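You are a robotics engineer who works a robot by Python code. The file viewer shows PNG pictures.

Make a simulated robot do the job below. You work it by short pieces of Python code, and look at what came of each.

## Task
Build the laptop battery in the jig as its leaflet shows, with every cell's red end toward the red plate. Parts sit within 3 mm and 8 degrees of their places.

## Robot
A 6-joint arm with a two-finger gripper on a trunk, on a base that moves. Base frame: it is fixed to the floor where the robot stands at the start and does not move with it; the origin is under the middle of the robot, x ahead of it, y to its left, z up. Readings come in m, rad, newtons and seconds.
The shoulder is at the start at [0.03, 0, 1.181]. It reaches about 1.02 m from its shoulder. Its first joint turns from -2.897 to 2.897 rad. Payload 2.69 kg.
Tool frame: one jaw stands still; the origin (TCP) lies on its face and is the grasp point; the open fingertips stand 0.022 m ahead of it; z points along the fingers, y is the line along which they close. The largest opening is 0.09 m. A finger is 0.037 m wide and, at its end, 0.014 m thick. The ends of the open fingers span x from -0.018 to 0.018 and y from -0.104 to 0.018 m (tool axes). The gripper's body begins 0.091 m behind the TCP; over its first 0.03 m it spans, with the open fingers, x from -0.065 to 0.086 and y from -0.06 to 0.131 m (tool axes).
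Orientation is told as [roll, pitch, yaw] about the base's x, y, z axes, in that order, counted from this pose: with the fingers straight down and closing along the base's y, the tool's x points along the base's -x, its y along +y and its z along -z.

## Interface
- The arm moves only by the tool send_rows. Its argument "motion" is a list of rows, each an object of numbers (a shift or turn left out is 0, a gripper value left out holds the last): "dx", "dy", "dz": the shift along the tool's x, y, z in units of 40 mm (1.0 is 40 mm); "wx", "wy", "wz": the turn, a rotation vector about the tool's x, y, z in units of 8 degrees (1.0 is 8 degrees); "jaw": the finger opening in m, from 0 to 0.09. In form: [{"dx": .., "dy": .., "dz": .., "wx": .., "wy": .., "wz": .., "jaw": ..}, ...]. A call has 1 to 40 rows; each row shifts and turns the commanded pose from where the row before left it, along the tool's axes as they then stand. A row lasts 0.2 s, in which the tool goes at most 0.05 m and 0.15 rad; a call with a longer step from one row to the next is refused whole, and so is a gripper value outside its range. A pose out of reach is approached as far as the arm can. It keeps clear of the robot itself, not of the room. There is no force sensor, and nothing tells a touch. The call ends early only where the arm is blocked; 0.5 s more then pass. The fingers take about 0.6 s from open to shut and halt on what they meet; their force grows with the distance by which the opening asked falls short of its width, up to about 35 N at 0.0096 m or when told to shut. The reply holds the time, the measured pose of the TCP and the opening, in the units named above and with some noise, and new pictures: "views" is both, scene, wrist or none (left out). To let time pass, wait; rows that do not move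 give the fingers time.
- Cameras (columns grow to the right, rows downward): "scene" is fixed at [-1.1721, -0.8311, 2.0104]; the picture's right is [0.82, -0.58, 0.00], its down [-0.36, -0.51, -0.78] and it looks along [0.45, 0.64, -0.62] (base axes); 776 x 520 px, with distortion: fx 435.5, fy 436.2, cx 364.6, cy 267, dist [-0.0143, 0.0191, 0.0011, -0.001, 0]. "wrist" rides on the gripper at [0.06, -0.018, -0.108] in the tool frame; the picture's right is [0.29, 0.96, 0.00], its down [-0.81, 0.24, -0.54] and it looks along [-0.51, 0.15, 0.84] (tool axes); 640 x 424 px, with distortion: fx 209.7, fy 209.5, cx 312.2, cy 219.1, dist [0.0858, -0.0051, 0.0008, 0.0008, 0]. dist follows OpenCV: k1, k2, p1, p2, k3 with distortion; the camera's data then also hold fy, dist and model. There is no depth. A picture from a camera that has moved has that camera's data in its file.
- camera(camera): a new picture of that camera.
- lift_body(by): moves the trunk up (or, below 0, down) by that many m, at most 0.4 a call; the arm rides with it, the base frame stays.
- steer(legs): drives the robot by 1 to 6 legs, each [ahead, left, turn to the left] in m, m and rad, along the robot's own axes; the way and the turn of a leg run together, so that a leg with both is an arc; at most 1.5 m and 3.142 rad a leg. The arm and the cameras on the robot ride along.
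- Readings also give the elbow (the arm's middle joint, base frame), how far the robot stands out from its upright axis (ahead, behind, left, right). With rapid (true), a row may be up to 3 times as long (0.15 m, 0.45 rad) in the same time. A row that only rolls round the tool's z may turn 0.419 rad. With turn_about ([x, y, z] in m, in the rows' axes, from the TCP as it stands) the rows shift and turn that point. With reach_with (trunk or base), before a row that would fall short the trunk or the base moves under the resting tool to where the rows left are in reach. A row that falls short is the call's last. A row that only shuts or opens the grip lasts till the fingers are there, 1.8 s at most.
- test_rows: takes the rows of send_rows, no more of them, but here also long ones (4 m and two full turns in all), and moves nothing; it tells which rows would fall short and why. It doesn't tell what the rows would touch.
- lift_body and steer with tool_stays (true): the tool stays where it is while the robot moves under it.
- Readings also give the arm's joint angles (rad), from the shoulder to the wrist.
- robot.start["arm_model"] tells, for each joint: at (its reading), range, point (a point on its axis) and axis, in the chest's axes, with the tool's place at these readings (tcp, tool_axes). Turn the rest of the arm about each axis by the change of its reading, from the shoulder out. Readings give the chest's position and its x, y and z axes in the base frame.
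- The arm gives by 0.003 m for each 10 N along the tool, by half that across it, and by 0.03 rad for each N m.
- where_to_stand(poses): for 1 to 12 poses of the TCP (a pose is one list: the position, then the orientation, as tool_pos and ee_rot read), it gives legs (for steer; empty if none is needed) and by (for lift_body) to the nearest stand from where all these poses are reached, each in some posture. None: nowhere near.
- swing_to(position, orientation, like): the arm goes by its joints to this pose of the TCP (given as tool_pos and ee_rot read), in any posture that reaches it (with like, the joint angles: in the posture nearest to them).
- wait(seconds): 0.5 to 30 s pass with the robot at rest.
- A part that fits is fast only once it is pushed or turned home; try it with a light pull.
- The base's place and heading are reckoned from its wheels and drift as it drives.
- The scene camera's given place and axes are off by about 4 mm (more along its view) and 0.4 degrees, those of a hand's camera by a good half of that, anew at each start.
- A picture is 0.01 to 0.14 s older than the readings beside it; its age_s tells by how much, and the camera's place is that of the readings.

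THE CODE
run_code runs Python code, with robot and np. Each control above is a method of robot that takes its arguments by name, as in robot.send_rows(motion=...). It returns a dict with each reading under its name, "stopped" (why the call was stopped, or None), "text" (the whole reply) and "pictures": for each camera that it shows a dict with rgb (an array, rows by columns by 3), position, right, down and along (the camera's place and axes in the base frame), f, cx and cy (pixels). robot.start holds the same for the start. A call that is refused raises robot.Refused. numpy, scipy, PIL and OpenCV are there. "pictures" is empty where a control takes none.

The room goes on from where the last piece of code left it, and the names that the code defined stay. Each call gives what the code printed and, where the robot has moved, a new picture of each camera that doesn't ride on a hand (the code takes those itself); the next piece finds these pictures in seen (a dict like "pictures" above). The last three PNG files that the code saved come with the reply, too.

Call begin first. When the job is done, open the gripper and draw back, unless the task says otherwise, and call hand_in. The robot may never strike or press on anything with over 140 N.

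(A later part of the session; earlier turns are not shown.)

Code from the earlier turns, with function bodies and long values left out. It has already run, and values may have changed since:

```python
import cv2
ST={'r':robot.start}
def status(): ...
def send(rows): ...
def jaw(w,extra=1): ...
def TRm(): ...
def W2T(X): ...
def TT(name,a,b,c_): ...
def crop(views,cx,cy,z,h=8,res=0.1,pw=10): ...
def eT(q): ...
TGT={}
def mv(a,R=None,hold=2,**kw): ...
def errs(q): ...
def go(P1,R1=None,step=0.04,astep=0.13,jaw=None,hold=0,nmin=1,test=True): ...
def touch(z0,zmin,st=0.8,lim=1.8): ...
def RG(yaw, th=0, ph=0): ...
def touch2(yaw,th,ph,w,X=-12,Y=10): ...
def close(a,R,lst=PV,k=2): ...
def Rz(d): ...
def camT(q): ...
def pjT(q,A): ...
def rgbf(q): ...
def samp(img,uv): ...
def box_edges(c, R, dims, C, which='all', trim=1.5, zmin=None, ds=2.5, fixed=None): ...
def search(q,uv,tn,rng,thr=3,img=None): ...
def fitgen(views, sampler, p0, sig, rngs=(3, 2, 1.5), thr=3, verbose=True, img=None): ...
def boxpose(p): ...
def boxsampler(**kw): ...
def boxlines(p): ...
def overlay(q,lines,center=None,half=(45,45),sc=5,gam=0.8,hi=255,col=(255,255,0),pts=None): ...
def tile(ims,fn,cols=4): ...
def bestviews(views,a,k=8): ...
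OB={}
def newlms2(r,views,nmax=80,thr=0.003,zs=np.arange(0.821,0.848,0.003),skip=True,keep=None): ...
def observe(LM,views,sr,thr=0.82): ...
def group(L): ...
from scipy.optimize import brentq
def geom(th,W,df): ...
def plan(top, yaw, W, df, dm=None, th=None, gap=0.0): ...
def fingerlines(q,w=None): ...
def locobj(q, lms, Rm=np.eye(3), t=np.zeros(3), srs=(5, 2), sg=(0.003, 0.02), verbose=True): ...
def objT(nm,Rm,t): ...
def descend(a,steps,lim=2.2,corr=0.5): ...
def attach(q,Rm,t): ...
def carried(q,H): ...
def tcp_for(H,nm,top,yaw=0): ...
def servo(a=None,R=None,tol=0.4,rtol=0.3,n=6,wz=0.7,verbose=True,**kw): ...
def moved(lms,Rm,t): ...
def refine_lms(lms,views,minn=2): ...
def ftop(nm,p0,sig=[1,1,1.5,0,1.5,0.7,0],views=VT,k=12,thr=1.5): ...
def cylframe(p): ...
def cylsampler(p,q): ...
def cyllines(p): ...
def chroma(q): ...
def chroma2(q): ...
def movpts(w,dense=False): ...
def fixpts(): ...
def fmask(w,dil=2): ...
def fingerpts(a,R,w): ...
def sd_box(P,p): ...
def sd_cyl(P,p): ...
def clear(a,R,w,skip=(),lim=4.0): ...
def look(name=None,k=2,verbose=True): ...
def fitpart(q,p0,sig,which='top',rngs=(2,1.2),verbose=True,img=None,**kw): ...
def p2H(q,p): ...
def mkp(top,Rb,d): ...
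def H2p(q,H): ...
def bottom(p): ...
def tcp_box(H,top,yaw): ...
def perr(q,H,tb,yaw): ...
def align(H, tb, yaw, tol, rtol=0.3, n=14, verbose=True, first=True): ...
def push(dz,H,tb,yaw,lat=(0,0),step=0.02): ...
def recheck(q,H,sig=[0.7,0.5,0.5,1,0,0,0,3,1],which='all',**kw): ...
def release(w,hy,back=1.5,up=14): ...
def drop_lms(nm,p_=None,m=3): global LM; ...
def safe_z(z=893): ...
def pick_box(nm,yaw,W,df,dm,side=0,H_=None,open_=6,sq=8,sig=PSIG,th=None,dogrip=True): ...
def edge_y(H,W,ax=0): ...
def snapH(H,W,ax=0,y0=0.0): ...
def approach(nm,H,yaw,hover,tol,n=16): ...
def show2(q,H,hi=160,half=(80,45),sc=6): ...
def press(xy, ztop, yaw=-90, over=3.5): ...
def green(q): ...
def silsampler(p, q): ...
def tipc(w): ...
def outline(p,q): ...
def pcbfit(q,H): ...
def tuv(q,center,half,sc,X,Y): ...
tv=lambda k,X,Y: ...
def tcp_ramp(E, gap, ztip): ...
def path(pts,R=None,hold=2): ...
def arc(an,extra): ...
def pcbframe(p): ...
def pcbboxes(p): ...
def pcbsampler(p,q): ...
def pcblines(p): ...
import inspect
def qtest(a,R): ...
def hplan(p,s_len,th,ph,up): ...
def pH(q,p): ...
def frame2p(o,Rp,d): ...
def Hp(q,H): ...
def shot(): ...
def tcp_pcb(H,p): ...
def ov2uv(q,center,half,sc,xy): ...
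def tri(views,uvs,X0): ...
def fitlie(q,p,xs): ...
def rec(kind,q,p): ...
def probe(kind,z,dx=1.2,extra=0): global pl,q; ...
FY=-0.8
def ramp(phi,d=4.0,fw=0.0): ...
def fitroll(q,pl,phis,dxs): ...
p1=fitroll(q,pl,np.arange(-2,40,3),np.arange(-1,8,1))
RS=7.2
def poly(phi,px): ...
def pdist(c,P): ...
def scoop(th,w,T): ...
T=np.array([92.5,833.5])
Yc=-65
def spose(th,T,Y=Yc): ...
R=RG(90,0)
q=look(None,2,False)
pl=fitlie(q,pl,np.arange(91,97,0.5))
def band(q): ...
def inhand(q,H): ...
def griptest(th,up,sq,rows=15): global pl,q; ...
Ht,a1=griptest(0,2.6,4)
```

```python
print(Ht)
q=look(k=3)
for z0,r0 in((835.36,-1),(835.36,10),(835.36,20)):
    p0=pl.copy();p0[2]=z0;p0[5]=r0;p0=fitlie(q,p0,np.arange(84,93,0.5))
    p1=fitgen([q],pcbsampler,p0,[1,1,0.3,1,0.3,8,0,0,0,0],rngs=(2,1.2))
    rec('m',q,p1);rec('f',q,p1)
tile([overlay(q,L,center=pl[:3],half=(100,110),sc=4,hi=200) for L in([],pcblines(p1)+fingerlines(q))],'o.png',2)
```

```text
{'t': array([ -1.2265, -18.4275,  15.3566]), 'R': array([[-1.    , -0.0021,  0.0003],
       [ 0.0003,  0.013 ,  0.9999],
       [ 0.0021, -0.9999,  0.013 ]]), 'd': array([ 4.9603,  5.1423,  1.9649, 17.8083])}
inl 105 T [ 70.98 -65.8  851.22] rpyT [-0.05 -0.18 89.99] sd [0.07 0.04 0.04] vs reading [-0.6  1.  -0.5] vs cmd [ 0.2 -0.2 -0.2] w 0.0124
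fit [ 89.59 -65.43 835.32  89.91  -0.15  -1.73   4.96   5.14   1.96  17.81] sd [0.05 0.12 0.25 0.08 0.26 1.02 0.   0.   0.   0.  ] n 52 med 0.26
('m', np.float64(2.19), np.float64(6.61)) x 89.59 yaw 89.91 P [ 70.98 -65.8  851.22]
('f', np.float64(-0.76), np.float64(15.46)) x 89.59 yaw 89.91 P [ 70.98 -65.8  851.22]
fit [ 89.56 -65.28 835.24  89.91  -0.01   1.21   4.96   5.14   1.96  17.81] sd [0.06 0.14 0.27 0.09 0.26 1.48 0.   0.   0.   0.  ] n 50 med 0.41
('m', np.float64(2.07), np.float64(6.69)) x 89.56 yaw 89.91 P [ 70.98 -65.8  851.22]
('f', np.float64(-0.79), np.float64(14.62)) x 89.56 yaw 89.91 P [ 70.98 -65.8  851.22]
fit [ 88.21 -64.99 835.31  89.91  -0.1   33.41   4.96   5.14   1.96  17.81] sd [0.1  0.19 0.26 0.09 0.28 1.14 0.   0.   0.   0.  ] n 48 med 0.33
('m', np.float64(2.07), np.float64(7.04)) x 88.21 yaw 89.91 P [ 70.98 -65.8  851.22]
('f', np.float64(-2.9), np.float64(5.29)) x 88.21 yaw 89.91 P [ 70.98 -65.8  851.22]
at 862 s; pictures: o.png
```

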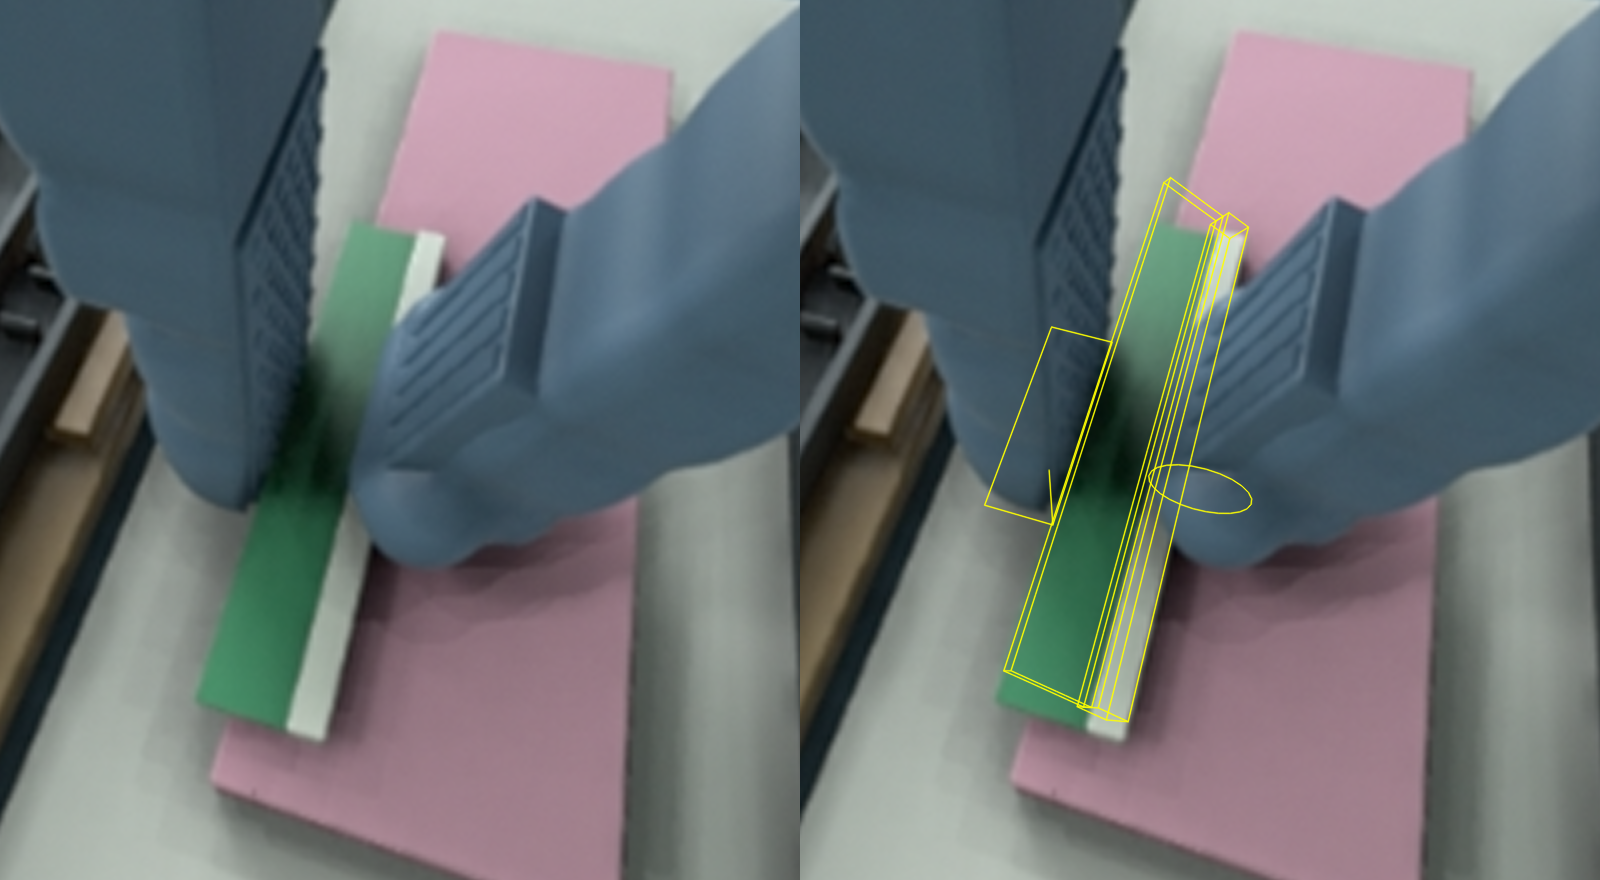

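```python
jaw(0.024,2);mv(TGT['a']+[-1,0,25],step=0.008,hold=0)
RB=7.2
def tipc(w):
    y=-(w+8.3);return y,-82.5+np.sqrt(93.5**2-(y+48.6)**2)
def geom(th,W,df):
    t=np.radians(th);ze=22-df/np.cos(t)
    def gap(w):
        y,z=tipc(w);return -(y-FY)*np.cos(t)-z*np.sin(t)-RB+ze*np.sin(t)-W
    w=brentq(gap,-10,110);y,z=tipc(w)
    return w,z*np.cos(t)-(y-FY)*np.sin(t)-ze*np.cos(t),ze
def plan(top,yaw,W,df,dm=None,th=None,gap=0.0):
    if th is None: th=brentq(lambda t:geom(t,W,df)[1]-dm,-5,45)
    w,dm,ze=geom(th,W,df);R=RG(yaw,th);Rt=TRm().T@R
    hy=Rz(yaw)@[0,1,0]
    E=np.array(top,float)+hy*(W/2+gap)
    return E-Rt[:,2]*ze-Rt[:,1]*FY,R,dict(w=round(w,1),th=round(th,1),dm=round(dm,1),hy=hy)
for W_,df,dm in((10,10,3),(10,9.4,2.2),(8,8.9,1.7),(36,9.4,2),(24,9.4,2),(16,8.5,1.3),(88,11,2),(88,5,2.5),(62.6,5.5,2.8),(88,5.5,3.2)):
    a,R,g=plan(OB['orange'][:3],-90,W_,df,dm);print(W_,df,dm,g['w'],g['th'],'line',np.degrees(np.arctan(dm/W_)).round(1))
a,R,g=plan(OB['orange'][:3],OB['orange'][3]-180,10,10,3,gap=1.5);print(a,clear(a,R,g['w']+4))
safe_z(900);mv([90,-250,905],RG(0,0),hold=0);mv([a[0],a[1],895],RG(-90,15),hold=0);jaw((g['w']+4.5)*1e-3,1)
q=servo(a+[0,0,22],R,tol=0.7,n=4);status()
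q=look(k=2);po=fitpart(q,np.r_[OB['orange'][:7],0,0],[0.7,0.7,0.1,1,0.3,0.3,0,0,0])
tile([overlay(q,L,center=po[:3],half=(70,70),sc=6,hi=220) for L in([],boxlines(po)+fingerlines(q))],'o.png',2)
```

```text
10 10 3 9.2 26.9 line 16.7
10 9.4 2.2 8.8 27.2 line 12.4
8 8.9 1.7 6.2 33.0 line 12.0
36 9.4 2 35.7 4.9 line 3.2
24 9.4 2 23.6 9.1 line 4.8
16 8.5 1.3 15.1 17.1 line 4.6
88 11 2 86.9 8.6 line 1.3
88 5 2.5 86.0 12.3 line 1.6
62.6 5.5 2.8 61.9 8.8 line 2.6
88 5.5 3.2 86.2 12.4 line 2.1
[ 143.5441 -405.995   848.9659] [('fixed', 'purple', 2.8), ('fixed', 'orange', 2.4), ('moving', 'orange', 1.6), ('moving', 'mat', 2.8)]
servo 2 at [ 144.05 -405.61  870.4 ] err [ 0.51  0.38 -0.57] [0.06 0.03 0.22] inl 36 sd [0.21 0.17 0.21] w 0.0132
t 874.5 pos [ 0.6179 -0.4133  0.8699] rpy [ 26.93   0.11 -94.02] w 0.0132 q [0.7  0.69 0.   1.45 0.45 0.66 0.63]
inl 36 T [ 144.04 -405.61  870.4 ] rpyT [ 26.89   0.06 -90.44] sd [0.21 0.17 0.21] vs reading [ 0.7 -0.5  0.5] vs cmd [ 3.5  0.7 -1.2] w 0.0132
fit [ 141.34 -406.47  838.99   88.79   35.46    9.59   16.05    0.      0.  ] sd [0.16 0.18 0.1  0.43 0.29 0.27 0.   0.   0.  ] n 28 med 0.47
at 874 s; pictures: scene, o.png
```

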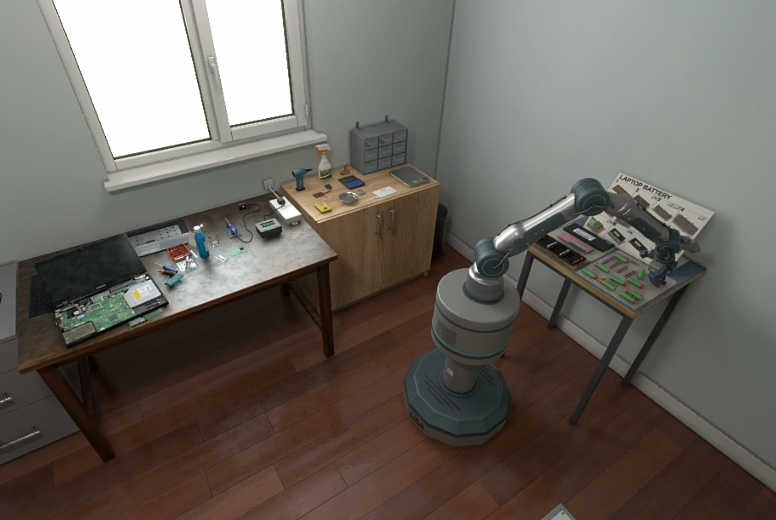

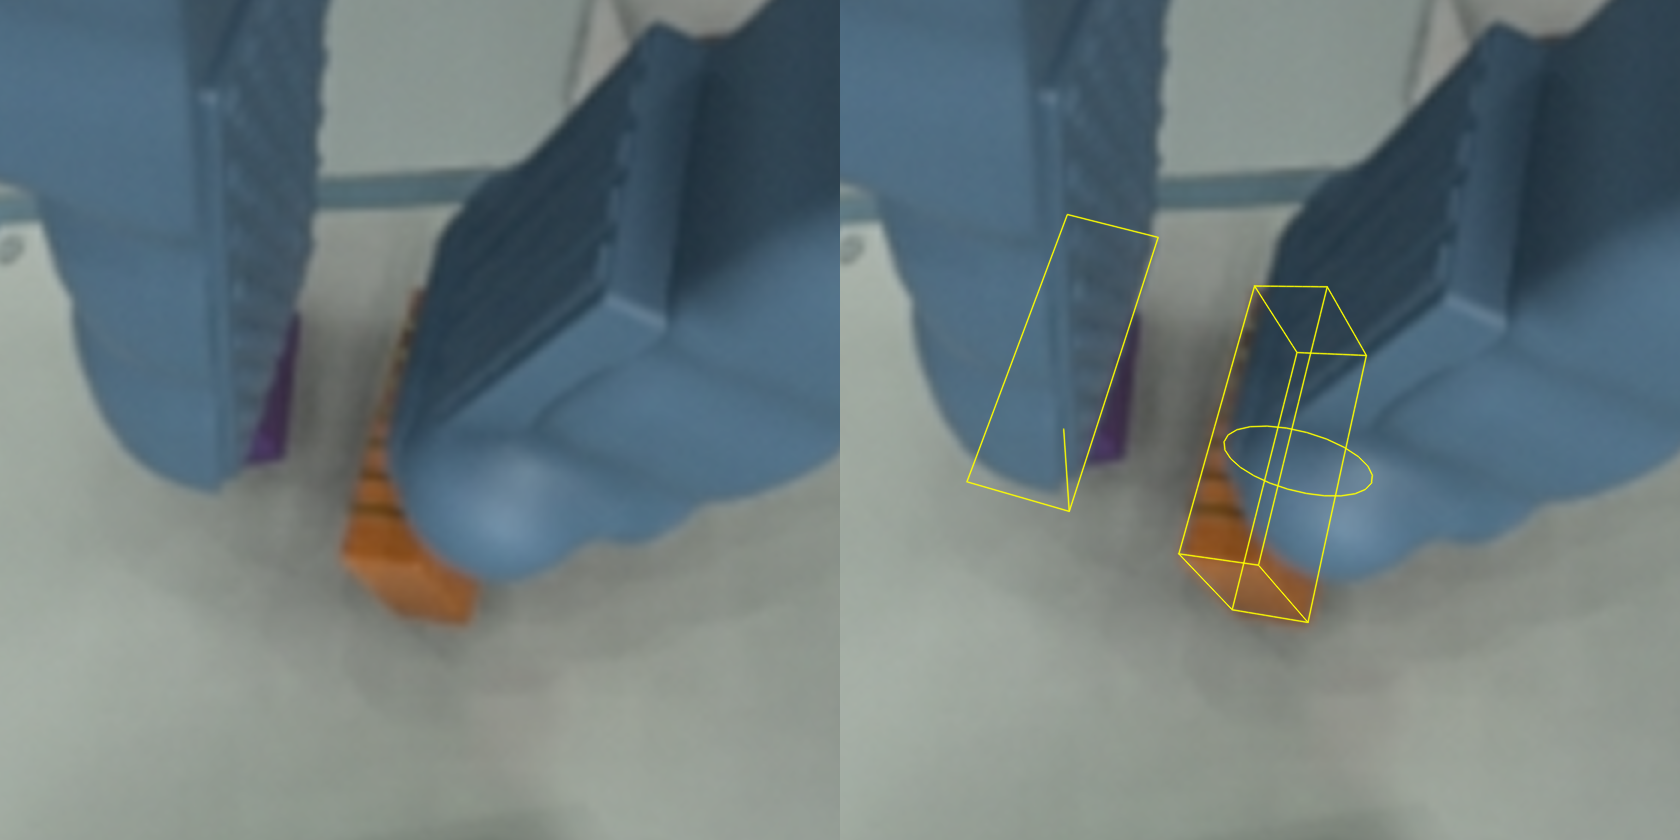

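```python
OB['orange']=np.array(OB['orange'],float)
a,R,g=plan(po[:3],OB['orange'][3]-180,10,10,2.7,gap=1.5);print(g)
q,ok=descend(a,[10,4,0]);assert ok
q=servo(a-g['hy']*1.2,tol=0.45,n=5)
Q=[look(None,2,False)]
print('grip',jaw((g['w']-3)*1e-3,2));q=look(None,2,False);Q.append(q);print(errs(q)[0])
mv(TGT['a']+[0,0,2.5]);q=look(None,2,False);Q.append(q);print(q['jaw'],errs(q)[0])
send([{'dx':0.0}]*15);q=look(None,2,False);Q.append(q);print(q['jaw'])
a1=TGT['a'].copy()
for i in range(2):
    mv(a1+[-10,10,0],step=0.008,hold=0);mv(a1,step=0.008);q=look(None,2,False);Q.append(q);print(q['jaw'],errs(q)[0])
def band(q): return q['rgb'][::-1,::-1][190:300,300:385]
tile([cv2.resize(np.clip(band(v)*1.4,0,255).astype(np.uint8),None,fx=6,fy=6,interpolation=cv2.INTER_CUBIC) for v in Q],'o.png',3)
```

```text
{'w': 9.1, 'th': 26.3, 'dm': np.float64(2.7), 'hy': array([ 0.9999, -0.0115,  0.    ])}
  dz 10 err [ 1.31 -0.54 -0.48] [0.08 0.01 0.22] w 0.0132 inl 33
  dz 4 err [ 0.56 -0.6  -0.06] [0.1  0.04 0.23] w 0.0132 inl 25
  dz 0 err [-0.36 -0.38 -0.72] [ 0.05 -0.02  0.15] w 0.0132 inl 21
servo 2 at [ 142.44 -406.89  848.78] err [-0.12 -0.41 -0.29] [ 0.08  0.08 -0.24] inl 20 sd [0.34 0.19 0.22] w 0.0132
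grip 0.0088
[-0.5322 -0.4435 -0.3046]
0.0088 [-1.1459 -0.4387  0.3108]
0.0088
0.0088 [ 0.6687 -1.2583  0.9714]
0.0088 [-1.0121 -0.0611  0.406 ]
at 888 s; pictures: scene, o.png
```

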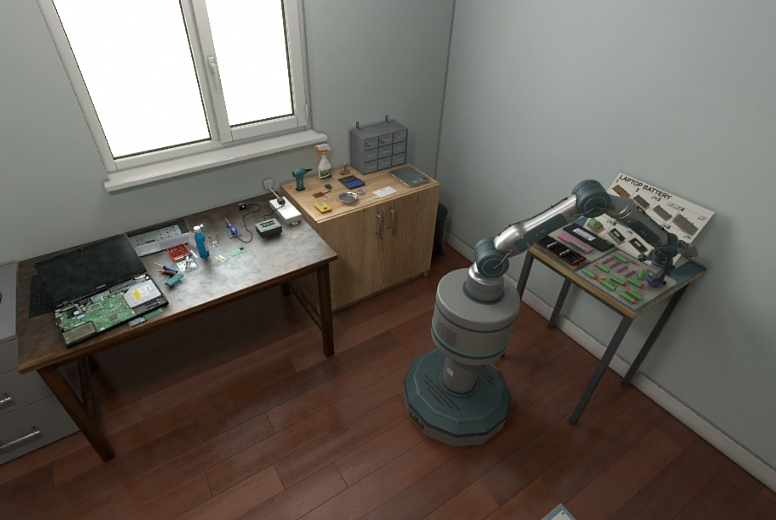

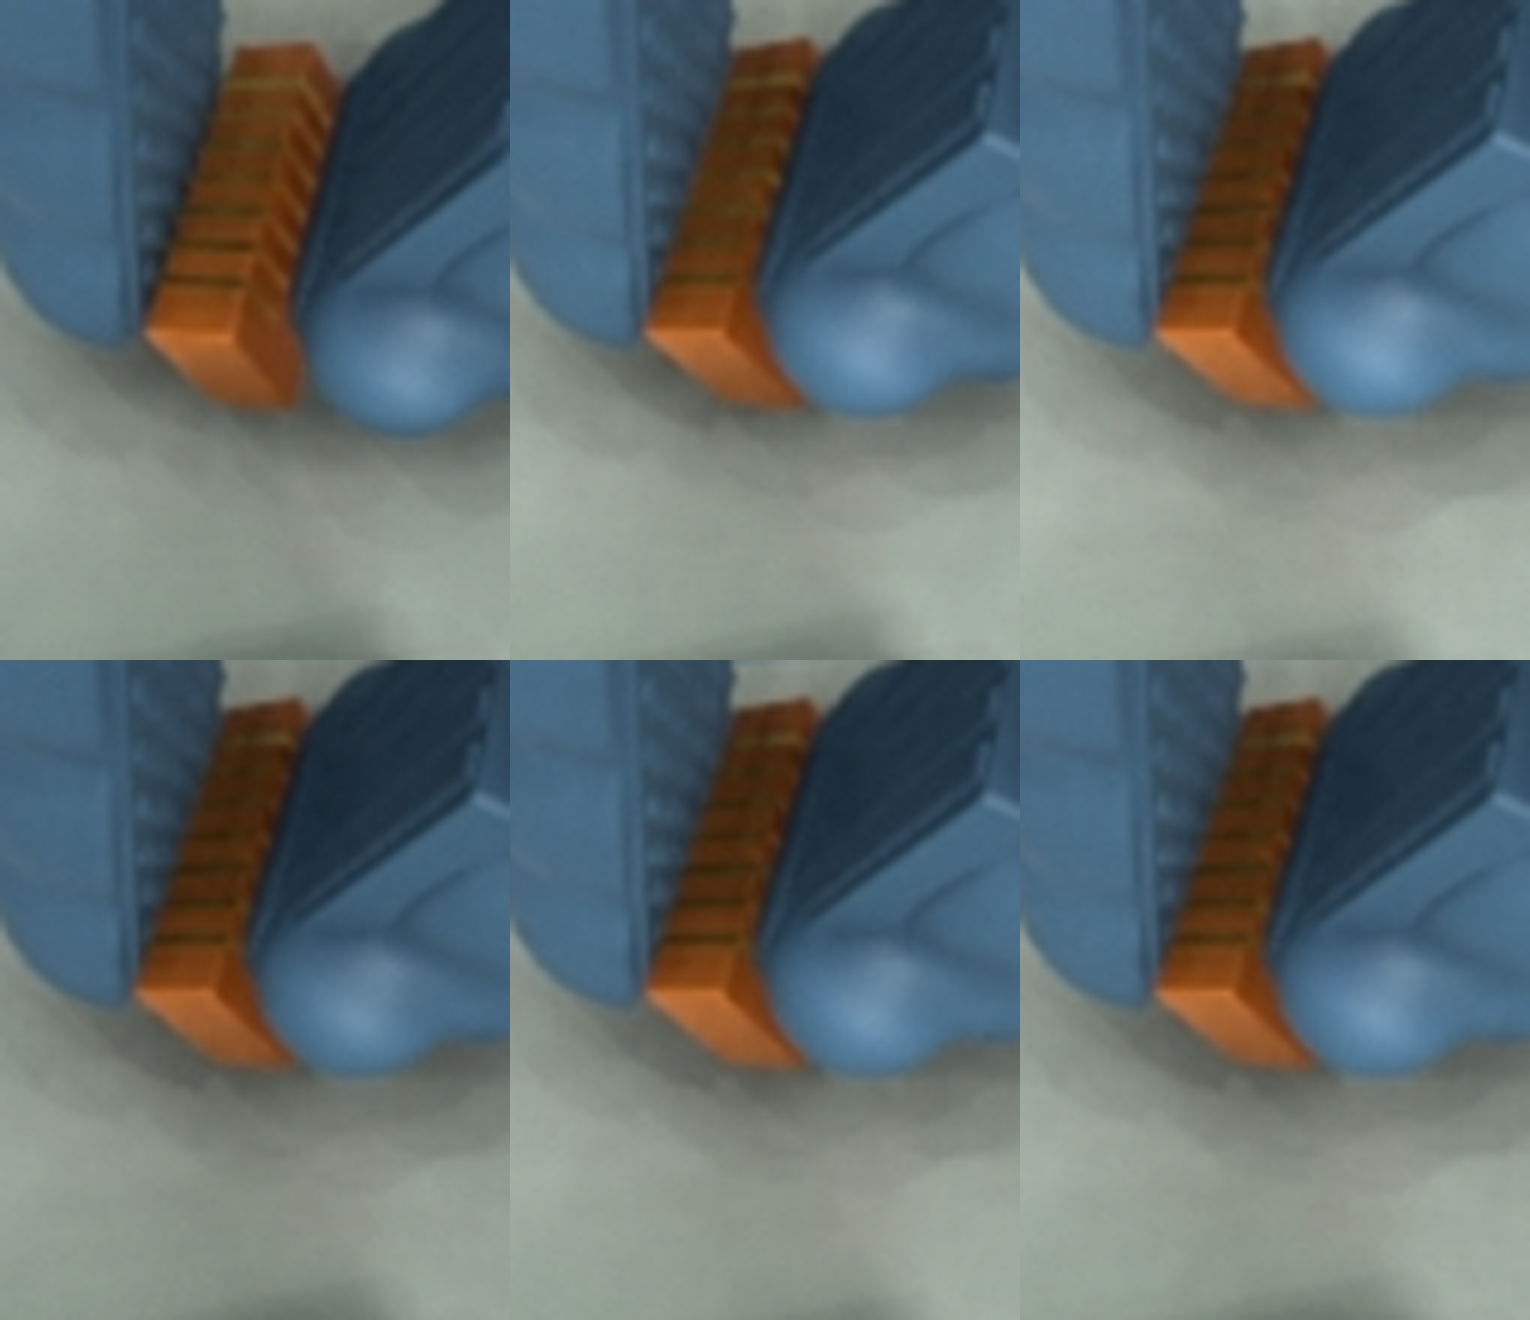

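```python
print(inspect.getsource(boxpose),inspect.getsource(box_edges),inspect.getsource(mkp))
def chrom(q): return q['ch2'] if 'ch2' in q else chroma2(q)
pb=fitpart(Q[0],np.r_[po[:3],po[3],36,10,16,0,0],[0.7,0.7,0.2,1,0,0,0,0,0],which='all')
best=[]
for r0 in(-8,0,8):
    p0=pb.copy();p0[8]=r0
    best.append(fitpart(Q[1],p0,[0.7,0.7,0.5,1,0,0,0,2,6],which='all'))
mv(a1+[0,0,2.5]);Q2=[look(None,2,False)]
for i in range(3):
    mv(a1+[-28,0,3.5],step=0.03,hold=0);mv(a1+[0,0,2.5],step=0.03,hold=0)
Q2.append(look(None,2,False));print(Q2[-1]['jaw'])
ims=[cv2.resize(np.clip(band(v)*1.4,0,255).astype(np.uint8),None,fx=6,fy=6,interpolation=cv2.INTER_CUBIC) for v in Q2]
tile(ims,'w.png',2)
tile([overlay(Q[0],boxlines(pb),center=pb[:3],half=(40,50),sc=7,hi=200)]+[overlay(Q[1],boxlines(b),center=pb[:3],half=(40,50),sc=7,hi=200) for b in best],'o.png',4)
```

```text
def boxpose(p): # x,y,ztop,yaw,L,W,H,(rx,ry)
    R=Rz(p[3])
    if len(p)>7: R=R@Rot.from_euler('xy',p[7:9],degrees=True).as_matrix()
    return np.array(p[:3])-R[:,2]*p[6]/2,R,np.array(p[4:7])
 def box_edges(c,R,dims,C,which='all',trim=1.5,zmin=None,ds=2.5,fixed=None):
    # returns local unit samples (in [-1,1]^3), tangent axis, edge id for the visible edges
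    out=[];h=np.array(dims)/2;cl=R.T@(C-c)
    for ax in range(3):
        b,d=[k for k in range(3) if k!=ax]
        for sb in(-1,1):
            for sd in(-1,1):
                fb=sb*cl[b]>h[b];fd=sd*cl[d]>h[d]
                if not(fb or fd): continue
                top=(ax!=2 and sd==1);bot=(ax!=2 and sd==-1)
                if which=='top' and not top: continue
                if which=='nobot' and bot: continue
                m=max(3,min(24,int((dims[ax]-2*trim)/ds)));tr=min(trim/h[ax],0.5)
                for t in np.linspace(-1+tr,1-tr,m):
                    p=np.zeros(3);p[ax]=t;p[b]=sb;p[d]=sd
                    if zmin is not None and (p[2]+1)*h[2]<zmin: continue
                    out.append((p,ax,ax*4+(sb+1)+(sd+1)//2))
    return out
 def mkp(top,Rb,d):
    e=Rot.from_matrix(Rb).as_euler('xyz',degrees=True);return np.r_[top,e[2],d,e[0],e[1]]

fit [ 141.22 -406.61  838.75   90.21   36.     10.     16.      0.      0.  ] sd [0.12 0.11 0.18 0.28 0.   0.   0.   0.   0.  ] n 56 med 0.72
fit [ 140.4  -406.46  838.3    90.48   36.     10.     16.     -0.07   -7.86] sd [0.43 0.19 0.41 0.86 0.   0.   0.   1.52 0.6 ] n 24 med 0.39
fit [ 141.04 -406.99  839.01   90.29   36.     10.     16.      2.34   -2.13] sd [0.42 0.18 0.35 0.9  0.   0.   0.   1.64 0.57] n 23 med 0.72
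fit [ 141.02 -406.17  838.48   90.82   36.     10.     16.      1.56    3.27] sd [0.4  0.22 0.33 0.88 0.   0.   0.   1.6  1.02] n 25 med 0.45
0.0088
at 893 s; pictures: scene, w.png
```

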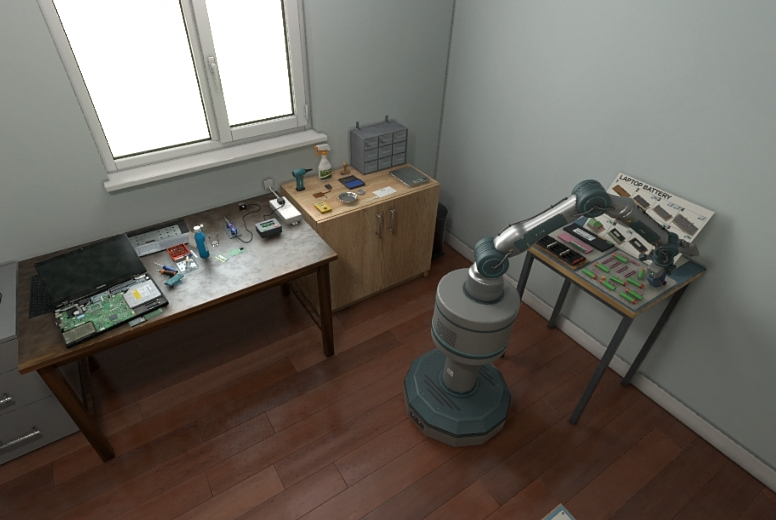

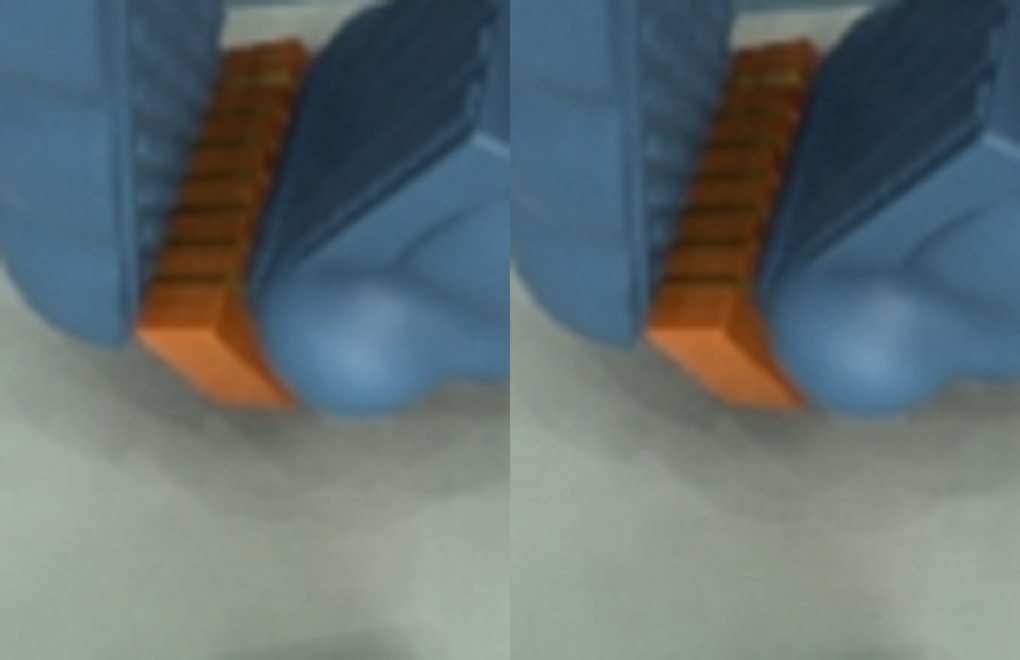

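```python
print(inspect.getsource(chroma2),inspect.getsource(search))
cands=[]
for r0 in(-14,-10,-6):
    p0=pb.copy();p0[7]=0;p0[8]=r0;p0[0]-=0.5
    cands.append(fitpart(Q[1],p0,[0.7,0.5,0.7,1,0,0,0,1,5],which='all',img=chroma2))
tile([overlay(Q[0],boxlines(pb),center=pb[:3],half=(35,50),sc=7,hi=200)]+[overlay(Q[1],boxlines(b),center=pb[:3],half=(35,50),sc=7,hi=200) for b in cands],'o2.png',4)
```

```text
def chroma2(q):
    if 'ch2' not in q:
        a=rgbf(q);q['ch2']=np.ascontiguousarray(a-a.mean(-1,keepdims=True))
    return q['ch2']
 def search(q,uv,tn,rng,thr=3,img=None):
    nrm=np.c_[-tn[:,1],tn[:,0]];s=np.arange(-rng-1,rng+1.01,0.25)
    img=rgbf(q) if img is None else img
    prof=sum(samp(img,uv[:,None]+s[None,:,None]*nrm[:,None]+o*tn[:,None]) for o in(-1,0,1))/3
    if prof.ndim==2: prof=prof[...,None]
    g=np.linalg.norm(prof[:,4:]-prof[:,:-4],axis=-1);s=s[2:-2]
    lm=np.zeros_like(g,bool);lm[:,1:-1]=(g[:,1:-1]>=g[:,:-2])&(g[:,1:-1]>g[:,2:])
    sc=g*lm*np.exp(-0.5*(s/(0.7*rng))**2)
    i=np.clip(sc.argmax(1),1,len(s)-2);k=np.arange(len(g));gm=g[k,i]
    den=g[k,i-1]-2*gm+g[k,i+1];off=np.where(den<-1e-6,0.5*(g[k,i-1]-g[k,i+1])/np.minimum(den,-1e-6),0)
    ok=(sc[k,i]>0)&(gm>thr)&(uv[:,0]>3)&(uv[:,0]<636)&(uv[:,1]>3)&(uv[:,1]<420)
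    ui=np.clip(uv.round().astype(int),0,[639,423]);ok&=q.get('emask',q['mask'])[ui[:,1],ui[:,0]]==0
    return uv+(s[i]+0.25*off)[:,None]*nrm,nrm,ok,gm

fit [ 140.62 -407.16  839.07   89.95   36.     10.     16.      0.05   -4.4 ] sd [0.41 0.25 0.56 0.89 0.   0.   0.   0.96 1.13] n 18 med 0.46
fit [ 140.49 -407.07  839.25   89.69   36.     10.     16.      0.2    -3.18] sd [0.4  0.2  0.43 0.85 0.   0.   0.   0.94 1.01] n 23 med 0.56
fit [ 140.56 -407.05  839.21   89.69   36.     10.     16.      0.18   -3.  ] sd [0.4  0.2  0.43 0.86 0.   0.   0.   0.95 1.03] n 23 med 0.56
at 893 s; pictures: o2.png
```

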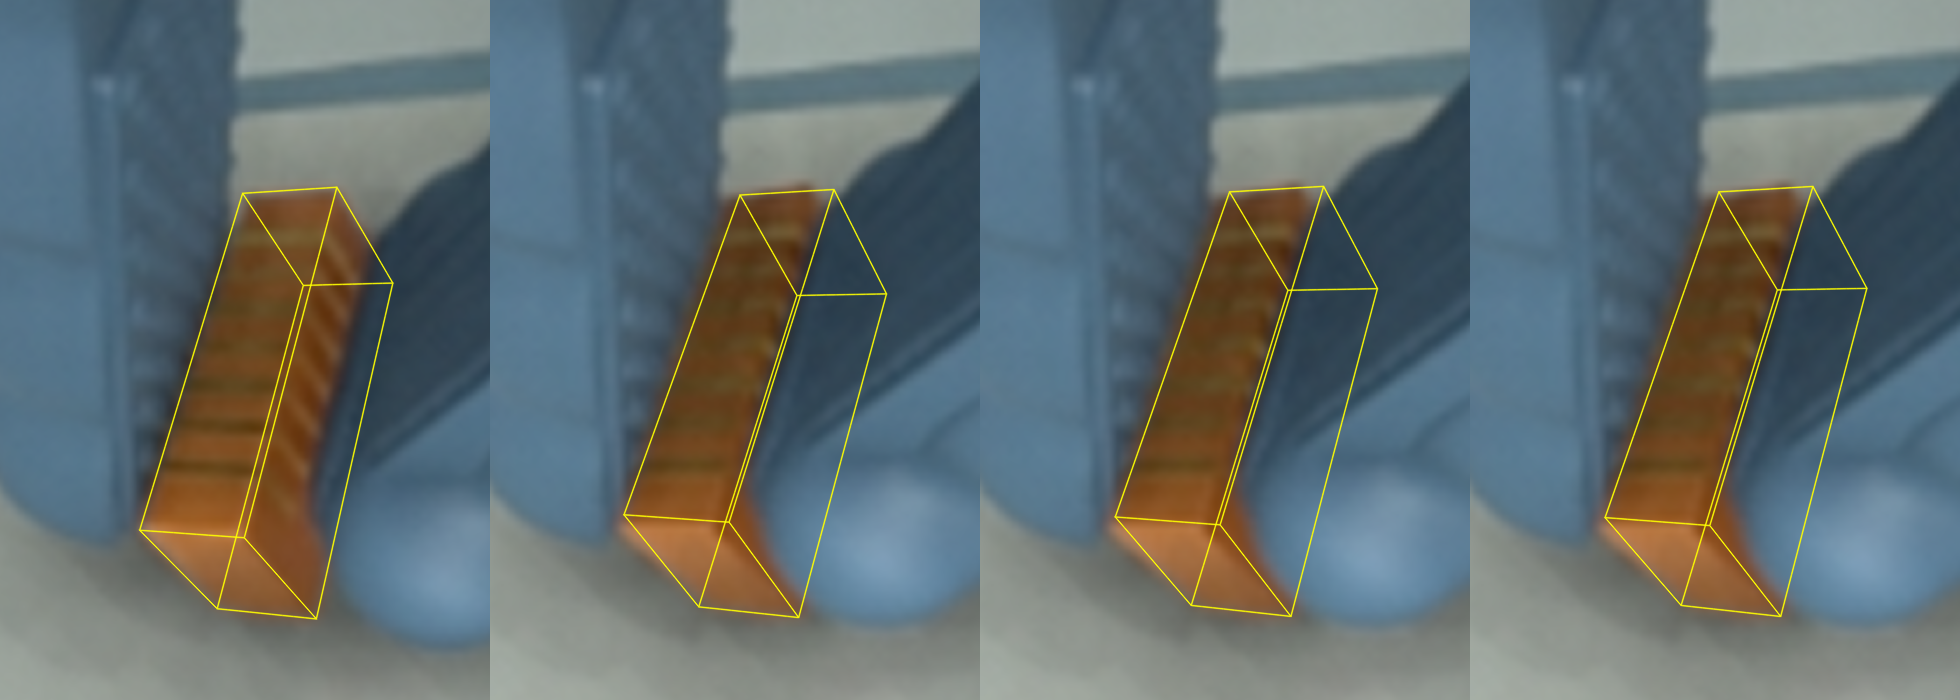

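```python
cands=[]
for r0 in(4,9,14):
    p0=pb.copy();p0[7]=r0;p0[8]=0;p0[0]+=0.5;p0[2]+=0.5
    cands.append(fitpart(Q[1],p0,[0.7,0.5,0.7,1,0,0,0,5,0.7],which='all'))
tile([overlay(Q[0],boxlines(pb),center=pb[:3],half=(35,50),sc=7,hi=200)]+[overlay(Q[1],boxlines(b),center=pb[:3],half=(35,50),sc=7,hi=200) for b in cands],'o2.png',4)
for v,p_ in((Q[0],pb),(Q[1],cands[1])):
    H=p2H(v,p_);c_,Rb,d=boxpose(p_);X=c_+Rb@[0,-5,8];print('top far corner in tool',((X-W2T(v['P']))@(TRm().T@v['R'])).round(2))
```

```text
fit [ 141.79 -406.67  839.17   90.41   36.     10.     16.      7.46   -0.92] sd [0.45 0.21 0.39 0.92 0.   0.   0.   2.22 0.47] n 25 med 0.53
fit [ 141.77 -406.4   839.03   90.5    36.     10.     16.      8.97   -0.01] sd [0.44 0.21 0.39 0.89 0.   0.   0.   2.29 0.58] n 25 med 0.4
fit [ 141.79 -406.31  838.9    90.6    36.     10.     16.      9.33    0.43] sd [0.44 0.2  0.36 0.88 0.   0.   0.   2.17 0.47] n 26 med 0.5
top far corner in tool [ 0.34 -1.15 10.65]
top far corner in tool [ 0.6  -0.54 11.5 ]
at 893 s; pictures: o2.png
```

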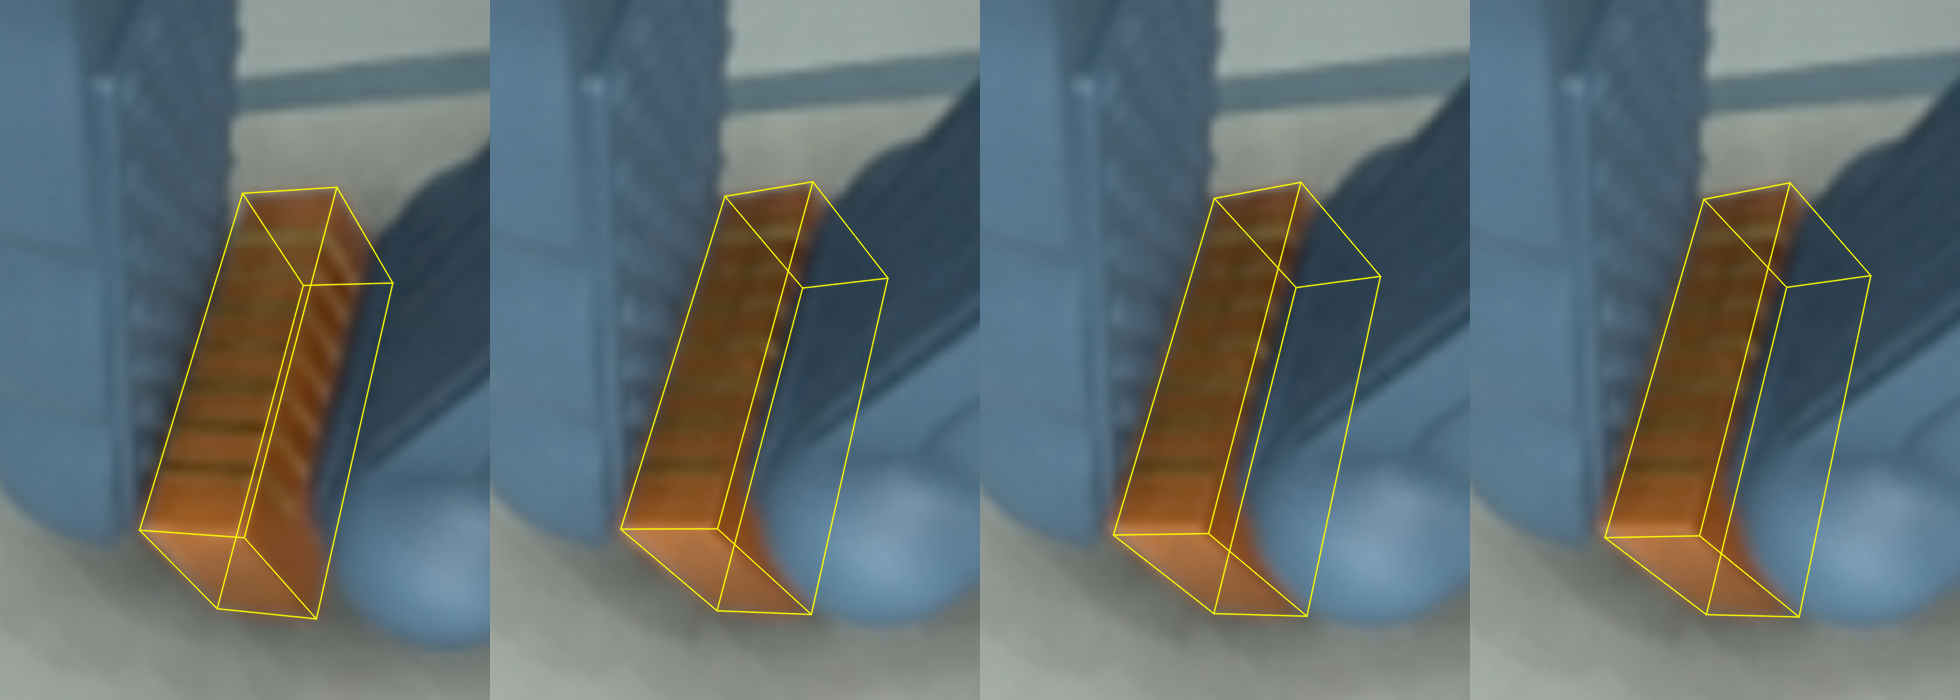

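```python
Ho=p2H(Q[1],cands[1])
a,R=tcp_box(Ho,[141.2,-406.4,839.0+0.5],90.2);print(a,clear(a,R,8.8,skip=('orange',),lim=9),np.degrees(np.arccos(-R[2,2])))
q=servo(a+[0,0,3],R,tol=0.6,n=4,step=0.004);q=servo(a,tol=0.5,n=3)
Q3=[look(None,2,False)]
jaw(0.013,2);Q3.append(look(None,2,False))
hy=np.array([1.,0,0]);a_=TGT['a'].copy()
mv(a_+hy*1.6+[0,0,1.0],step=0.002,hold=0);mv(a_+hy*1.6+[0,0,20],step=0.005)
jaw(0.03,1);q=look(k=2);po=fitpart(q,np.r_[141.2,-406.4,839,90,36,10,16,0,0],[1,1,0.1,2,0,0,0,0,0],which='all',rngs=(3,2,1.2))
tile([overlay(v,boxlines(po),center=po[:3],half=(45,50),sc=7,hi=200) for v in Q3+[q]],'o.png',3)
```

```text
[ 139.9252 -406.9338  849.1536] [('fixed', 'purple', 4.5), ('fixed', 'mat', 8.1), ('moving', 'G', 3.0), ('moving', 'mat', 4.4)] 35.649277762136585
servo 3 at [ 140.   -406.95  851.72] err [ 0.08 -0.02 -0.44] [-0.03  0.05  0.32] inl 33 sd [0.28 0.18 0.21] w 0.0088
servo 2 at [ 140.32 -407.08  848.57] err [ 0.4  -0.15 -0.58] [ 0.36 -0.14 -0.16] inl 30 sd [0.31 0.19 0.21] w 0.0088
inl 42 T [ 142.38 -406.54  870.41] rpyT [ 35.62   1.   -91.37] sd [0.19 0.16 0.2 ] vs reading [-0.1  0.8  0.3] vs cmd [4.4 0.4 0.5] w 0.0296
fit [ 141.28 -406.07  838.9    89.27   36.     10.     16.      0.      0.  ] sd [0.08 0.07 0.1  0.22 0.   0.   0.   0.   0.  ] n 96 med 0.65
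at 903 s; pictures: scene, o.png
```

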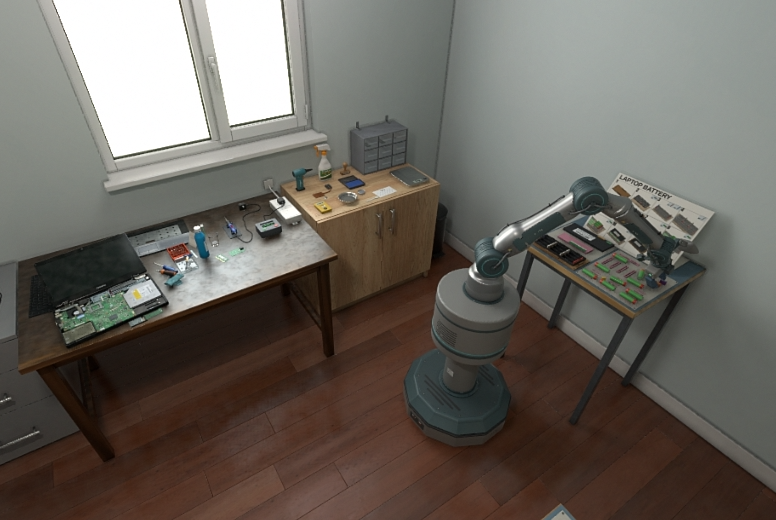

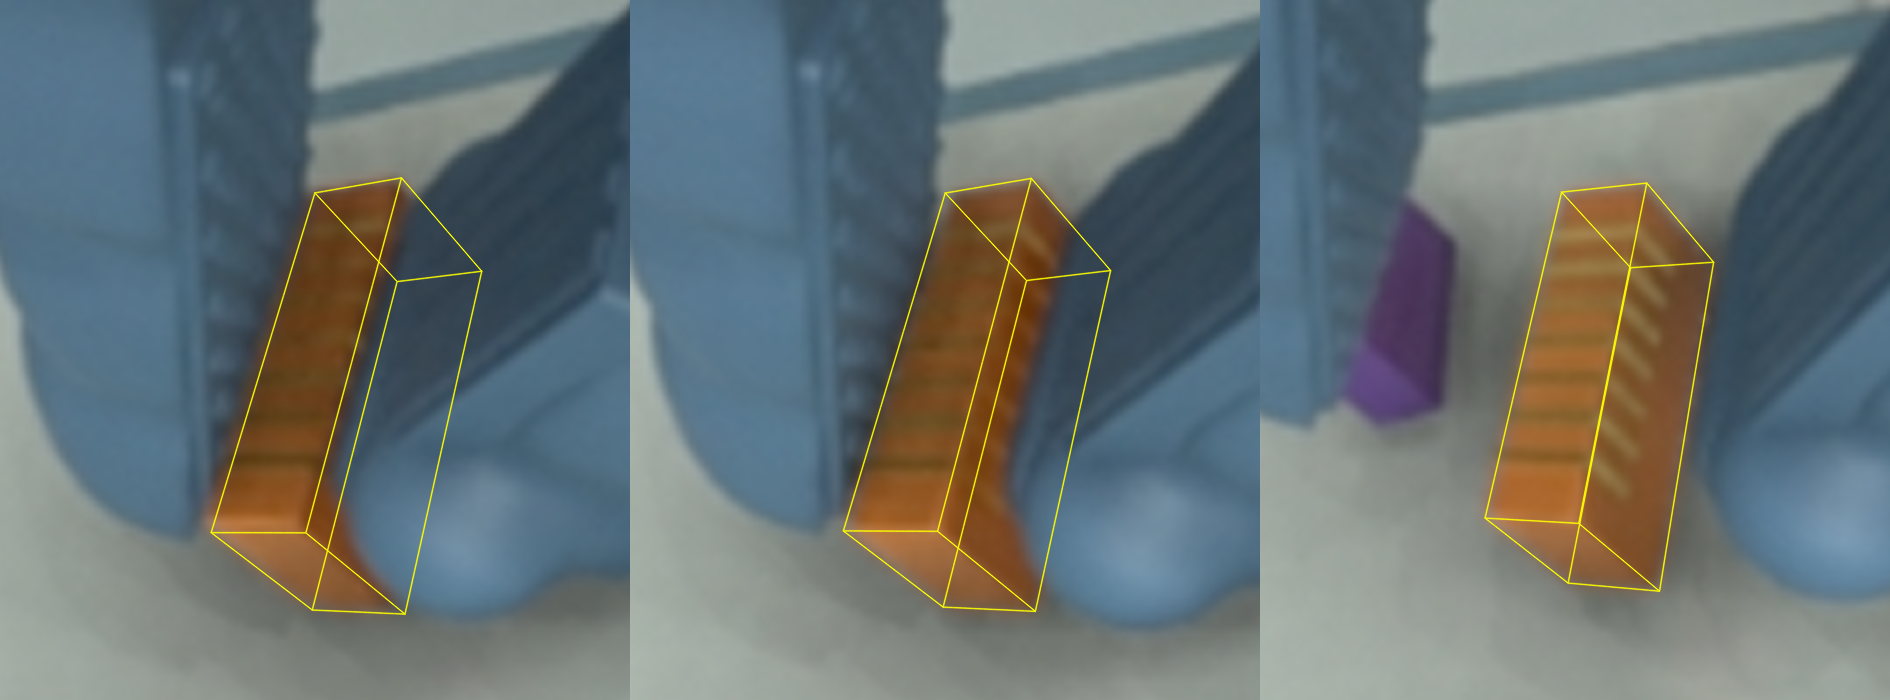

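```python
OB['orange']=po[:7].copy()
safe_z(900);Yc=-65.4
T0=np.array([93.1,835.8]);a,R=spose(29,T0,Yc);print(a,clear(a,R,19))
a2,_=spose(29,[96.6,833.3],Yc);print(clear(a2,R,19))
mv([a[0],a[1],900],R,hold=0);jaw(0.019,1)
q=servo(a+[0,0,14],tol=0.6,n=5);status()
q=look(k=2);pl[1]=-65.4;pl=fitlie(q,pl,np.arange(87.5,92,0.5));print(pl.round(2))
tile([overlay(q,L,center=pl[:3],half=(100,110),sc=4,hi=200) for L in([],pcblines(pl)+fingerlines(q))],'o.png',2)
```

```text
[ 83.1339 -65.4    855.4295] [('fixed', 'riser', 3.9), ('moving', 'back', 2.8), ('moving', 'fF', 3.8)]
[('fixed', 'riser', 1.4), ('moving', 'mat', 2.0), ('moving', 'back', 2.0), ('moving', 'fF', 3.3), ('moving', 'riser', 2.1)]
servo 1 at [ 83.48 -64.81 868.69] err [ 0.35  0.59 -0.74] [0.12 0.01 0.14] inl 242 sd [0.04 0.04 0.06] w 0.019
t 908.5 pos [ 0.5786 -0.0696  0.8682] rpy [ 28.93   0.11 -93.56] w 0.019 q [0.14 0.31 0.   2.12 0.22 0.2  1.29]
inl 242 T [ 83.49 -64.81 868.68] rpyT [ 28.99   0.12 -89.86] sd [0.04 0.04 0.06] vs reading [ 0.7 -0.3  0.5] vs cmd [ 1.1  0.8 -1.2] w 0.019
[ 89.9  -65.3  835.36  89.82   0.    -1.06   4.96   5.14   1.96  17.81]
at 909 s; pictures: scene, o.png
```

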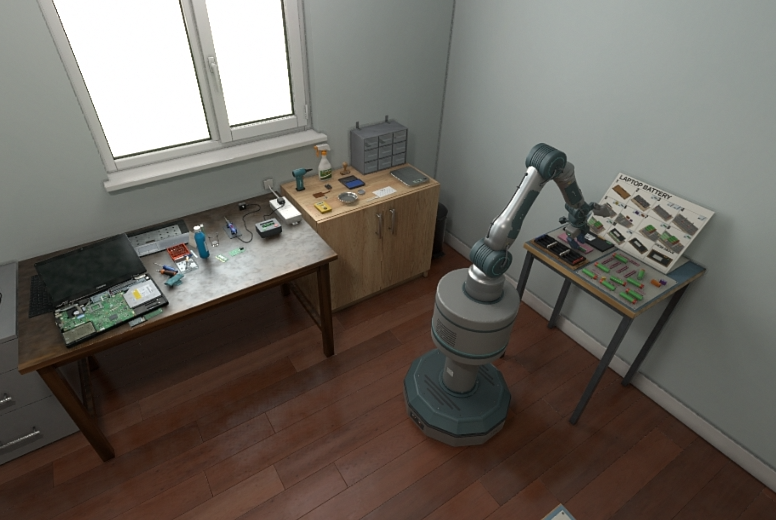

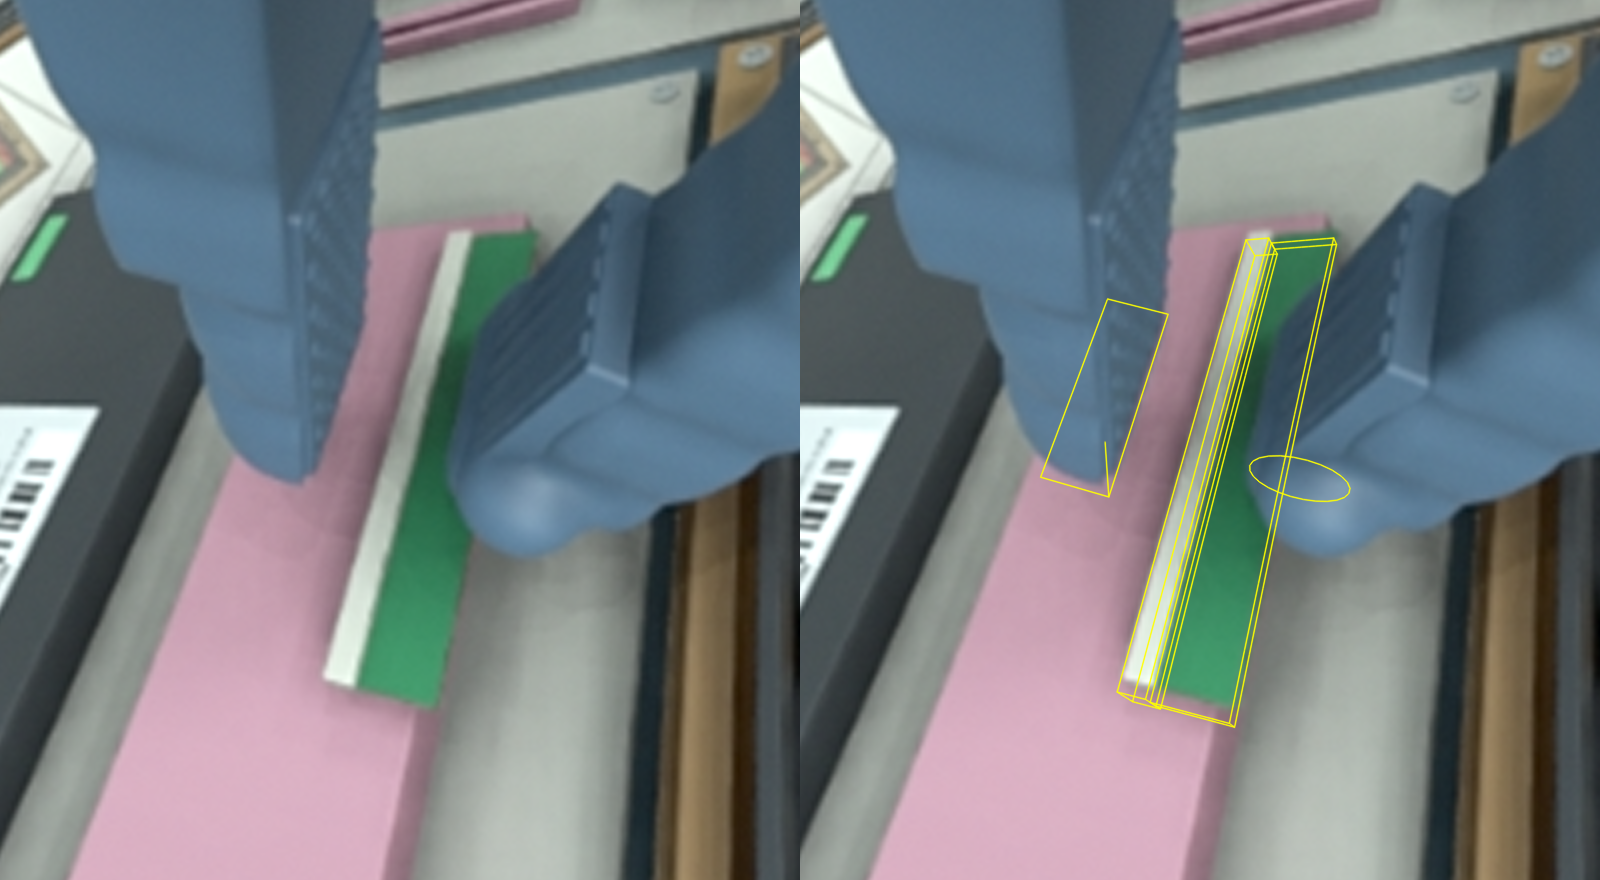

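```python
pl[1]=-67.7;pl=fitgen([q],pcbsampler,pl,[1,1,0.2,1,0,0.5,0,0,0,0],rngs=(2,1.2));Yc=pl[1]
a,R=spose(29,T0,Yc)
q=servo(a+[0,0,7],tol=0.45,n=4)
q,ok=descend(a,[3,0]);assert ok
mv(a+[3.5,0,0],step=0.0015)
a2,_=spose(29,[96.6,833.5],Yc);q=servo(a2,tol=0.5,n=3)
q0=look(None,2,False);pl=fitlie(q0,pl,np.arange(89,95,0.5));print(pl.round(2))
print('grip',jaw(0.0153,2));q=look(None,2,False);print(errs(q)[0])
p1=fitroll(q,pl,np.arange(-2,22,2),np.arange(-1,4,0.5))
tile([overlay(v,L,center=pl[:3],half=(60,110),sc=4,hi=200) for v,L in((q0,pcblines(pl)),(q,[]),(q,pcblines(p1)))],'o.png',3)
```

```text
fit [ 90.02 -67.64 835.08  89.86   0.    -0.97   4.96   5.14   1.96  17.81] sd [0.09 0.08 0.14 0.1  0.   0.44 0.   0.   0.   0.  ] n 84 med 0.7
servo 1 at [ 83.49 -67.46 862.01] err [ 0.36  0.18 -0.42] [ 0.11 -0.01  0.13] inl 236 sd [0.04 0.04 0.07] w 0.019
  dz 3 err [-0.12  0.22 -1.39] [0.12 0.03 0.08] w 0.019 inl 228
  dz 0 err [ 0.77  0.62 -1.67] [0.06 0.01 0.09] w 0.019 inl 223
servo 2 at [ 86.25 -68.12 852.65] err [-0.38 -0.47 -0.48] [0.07 0.13 0.08] inl 229 sd [0.07 0.05 0.1 ] w 0.019
[ 90.94 -67.9  835.08  89.89   0.    -0.97   4.96   5.14   1.96  17.81]
grip 0.0158
[-0.9363 -0.7476 -0.4311]
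roll 18.0 slide -1.0
at 916 s; pictures: scene, o.png
```

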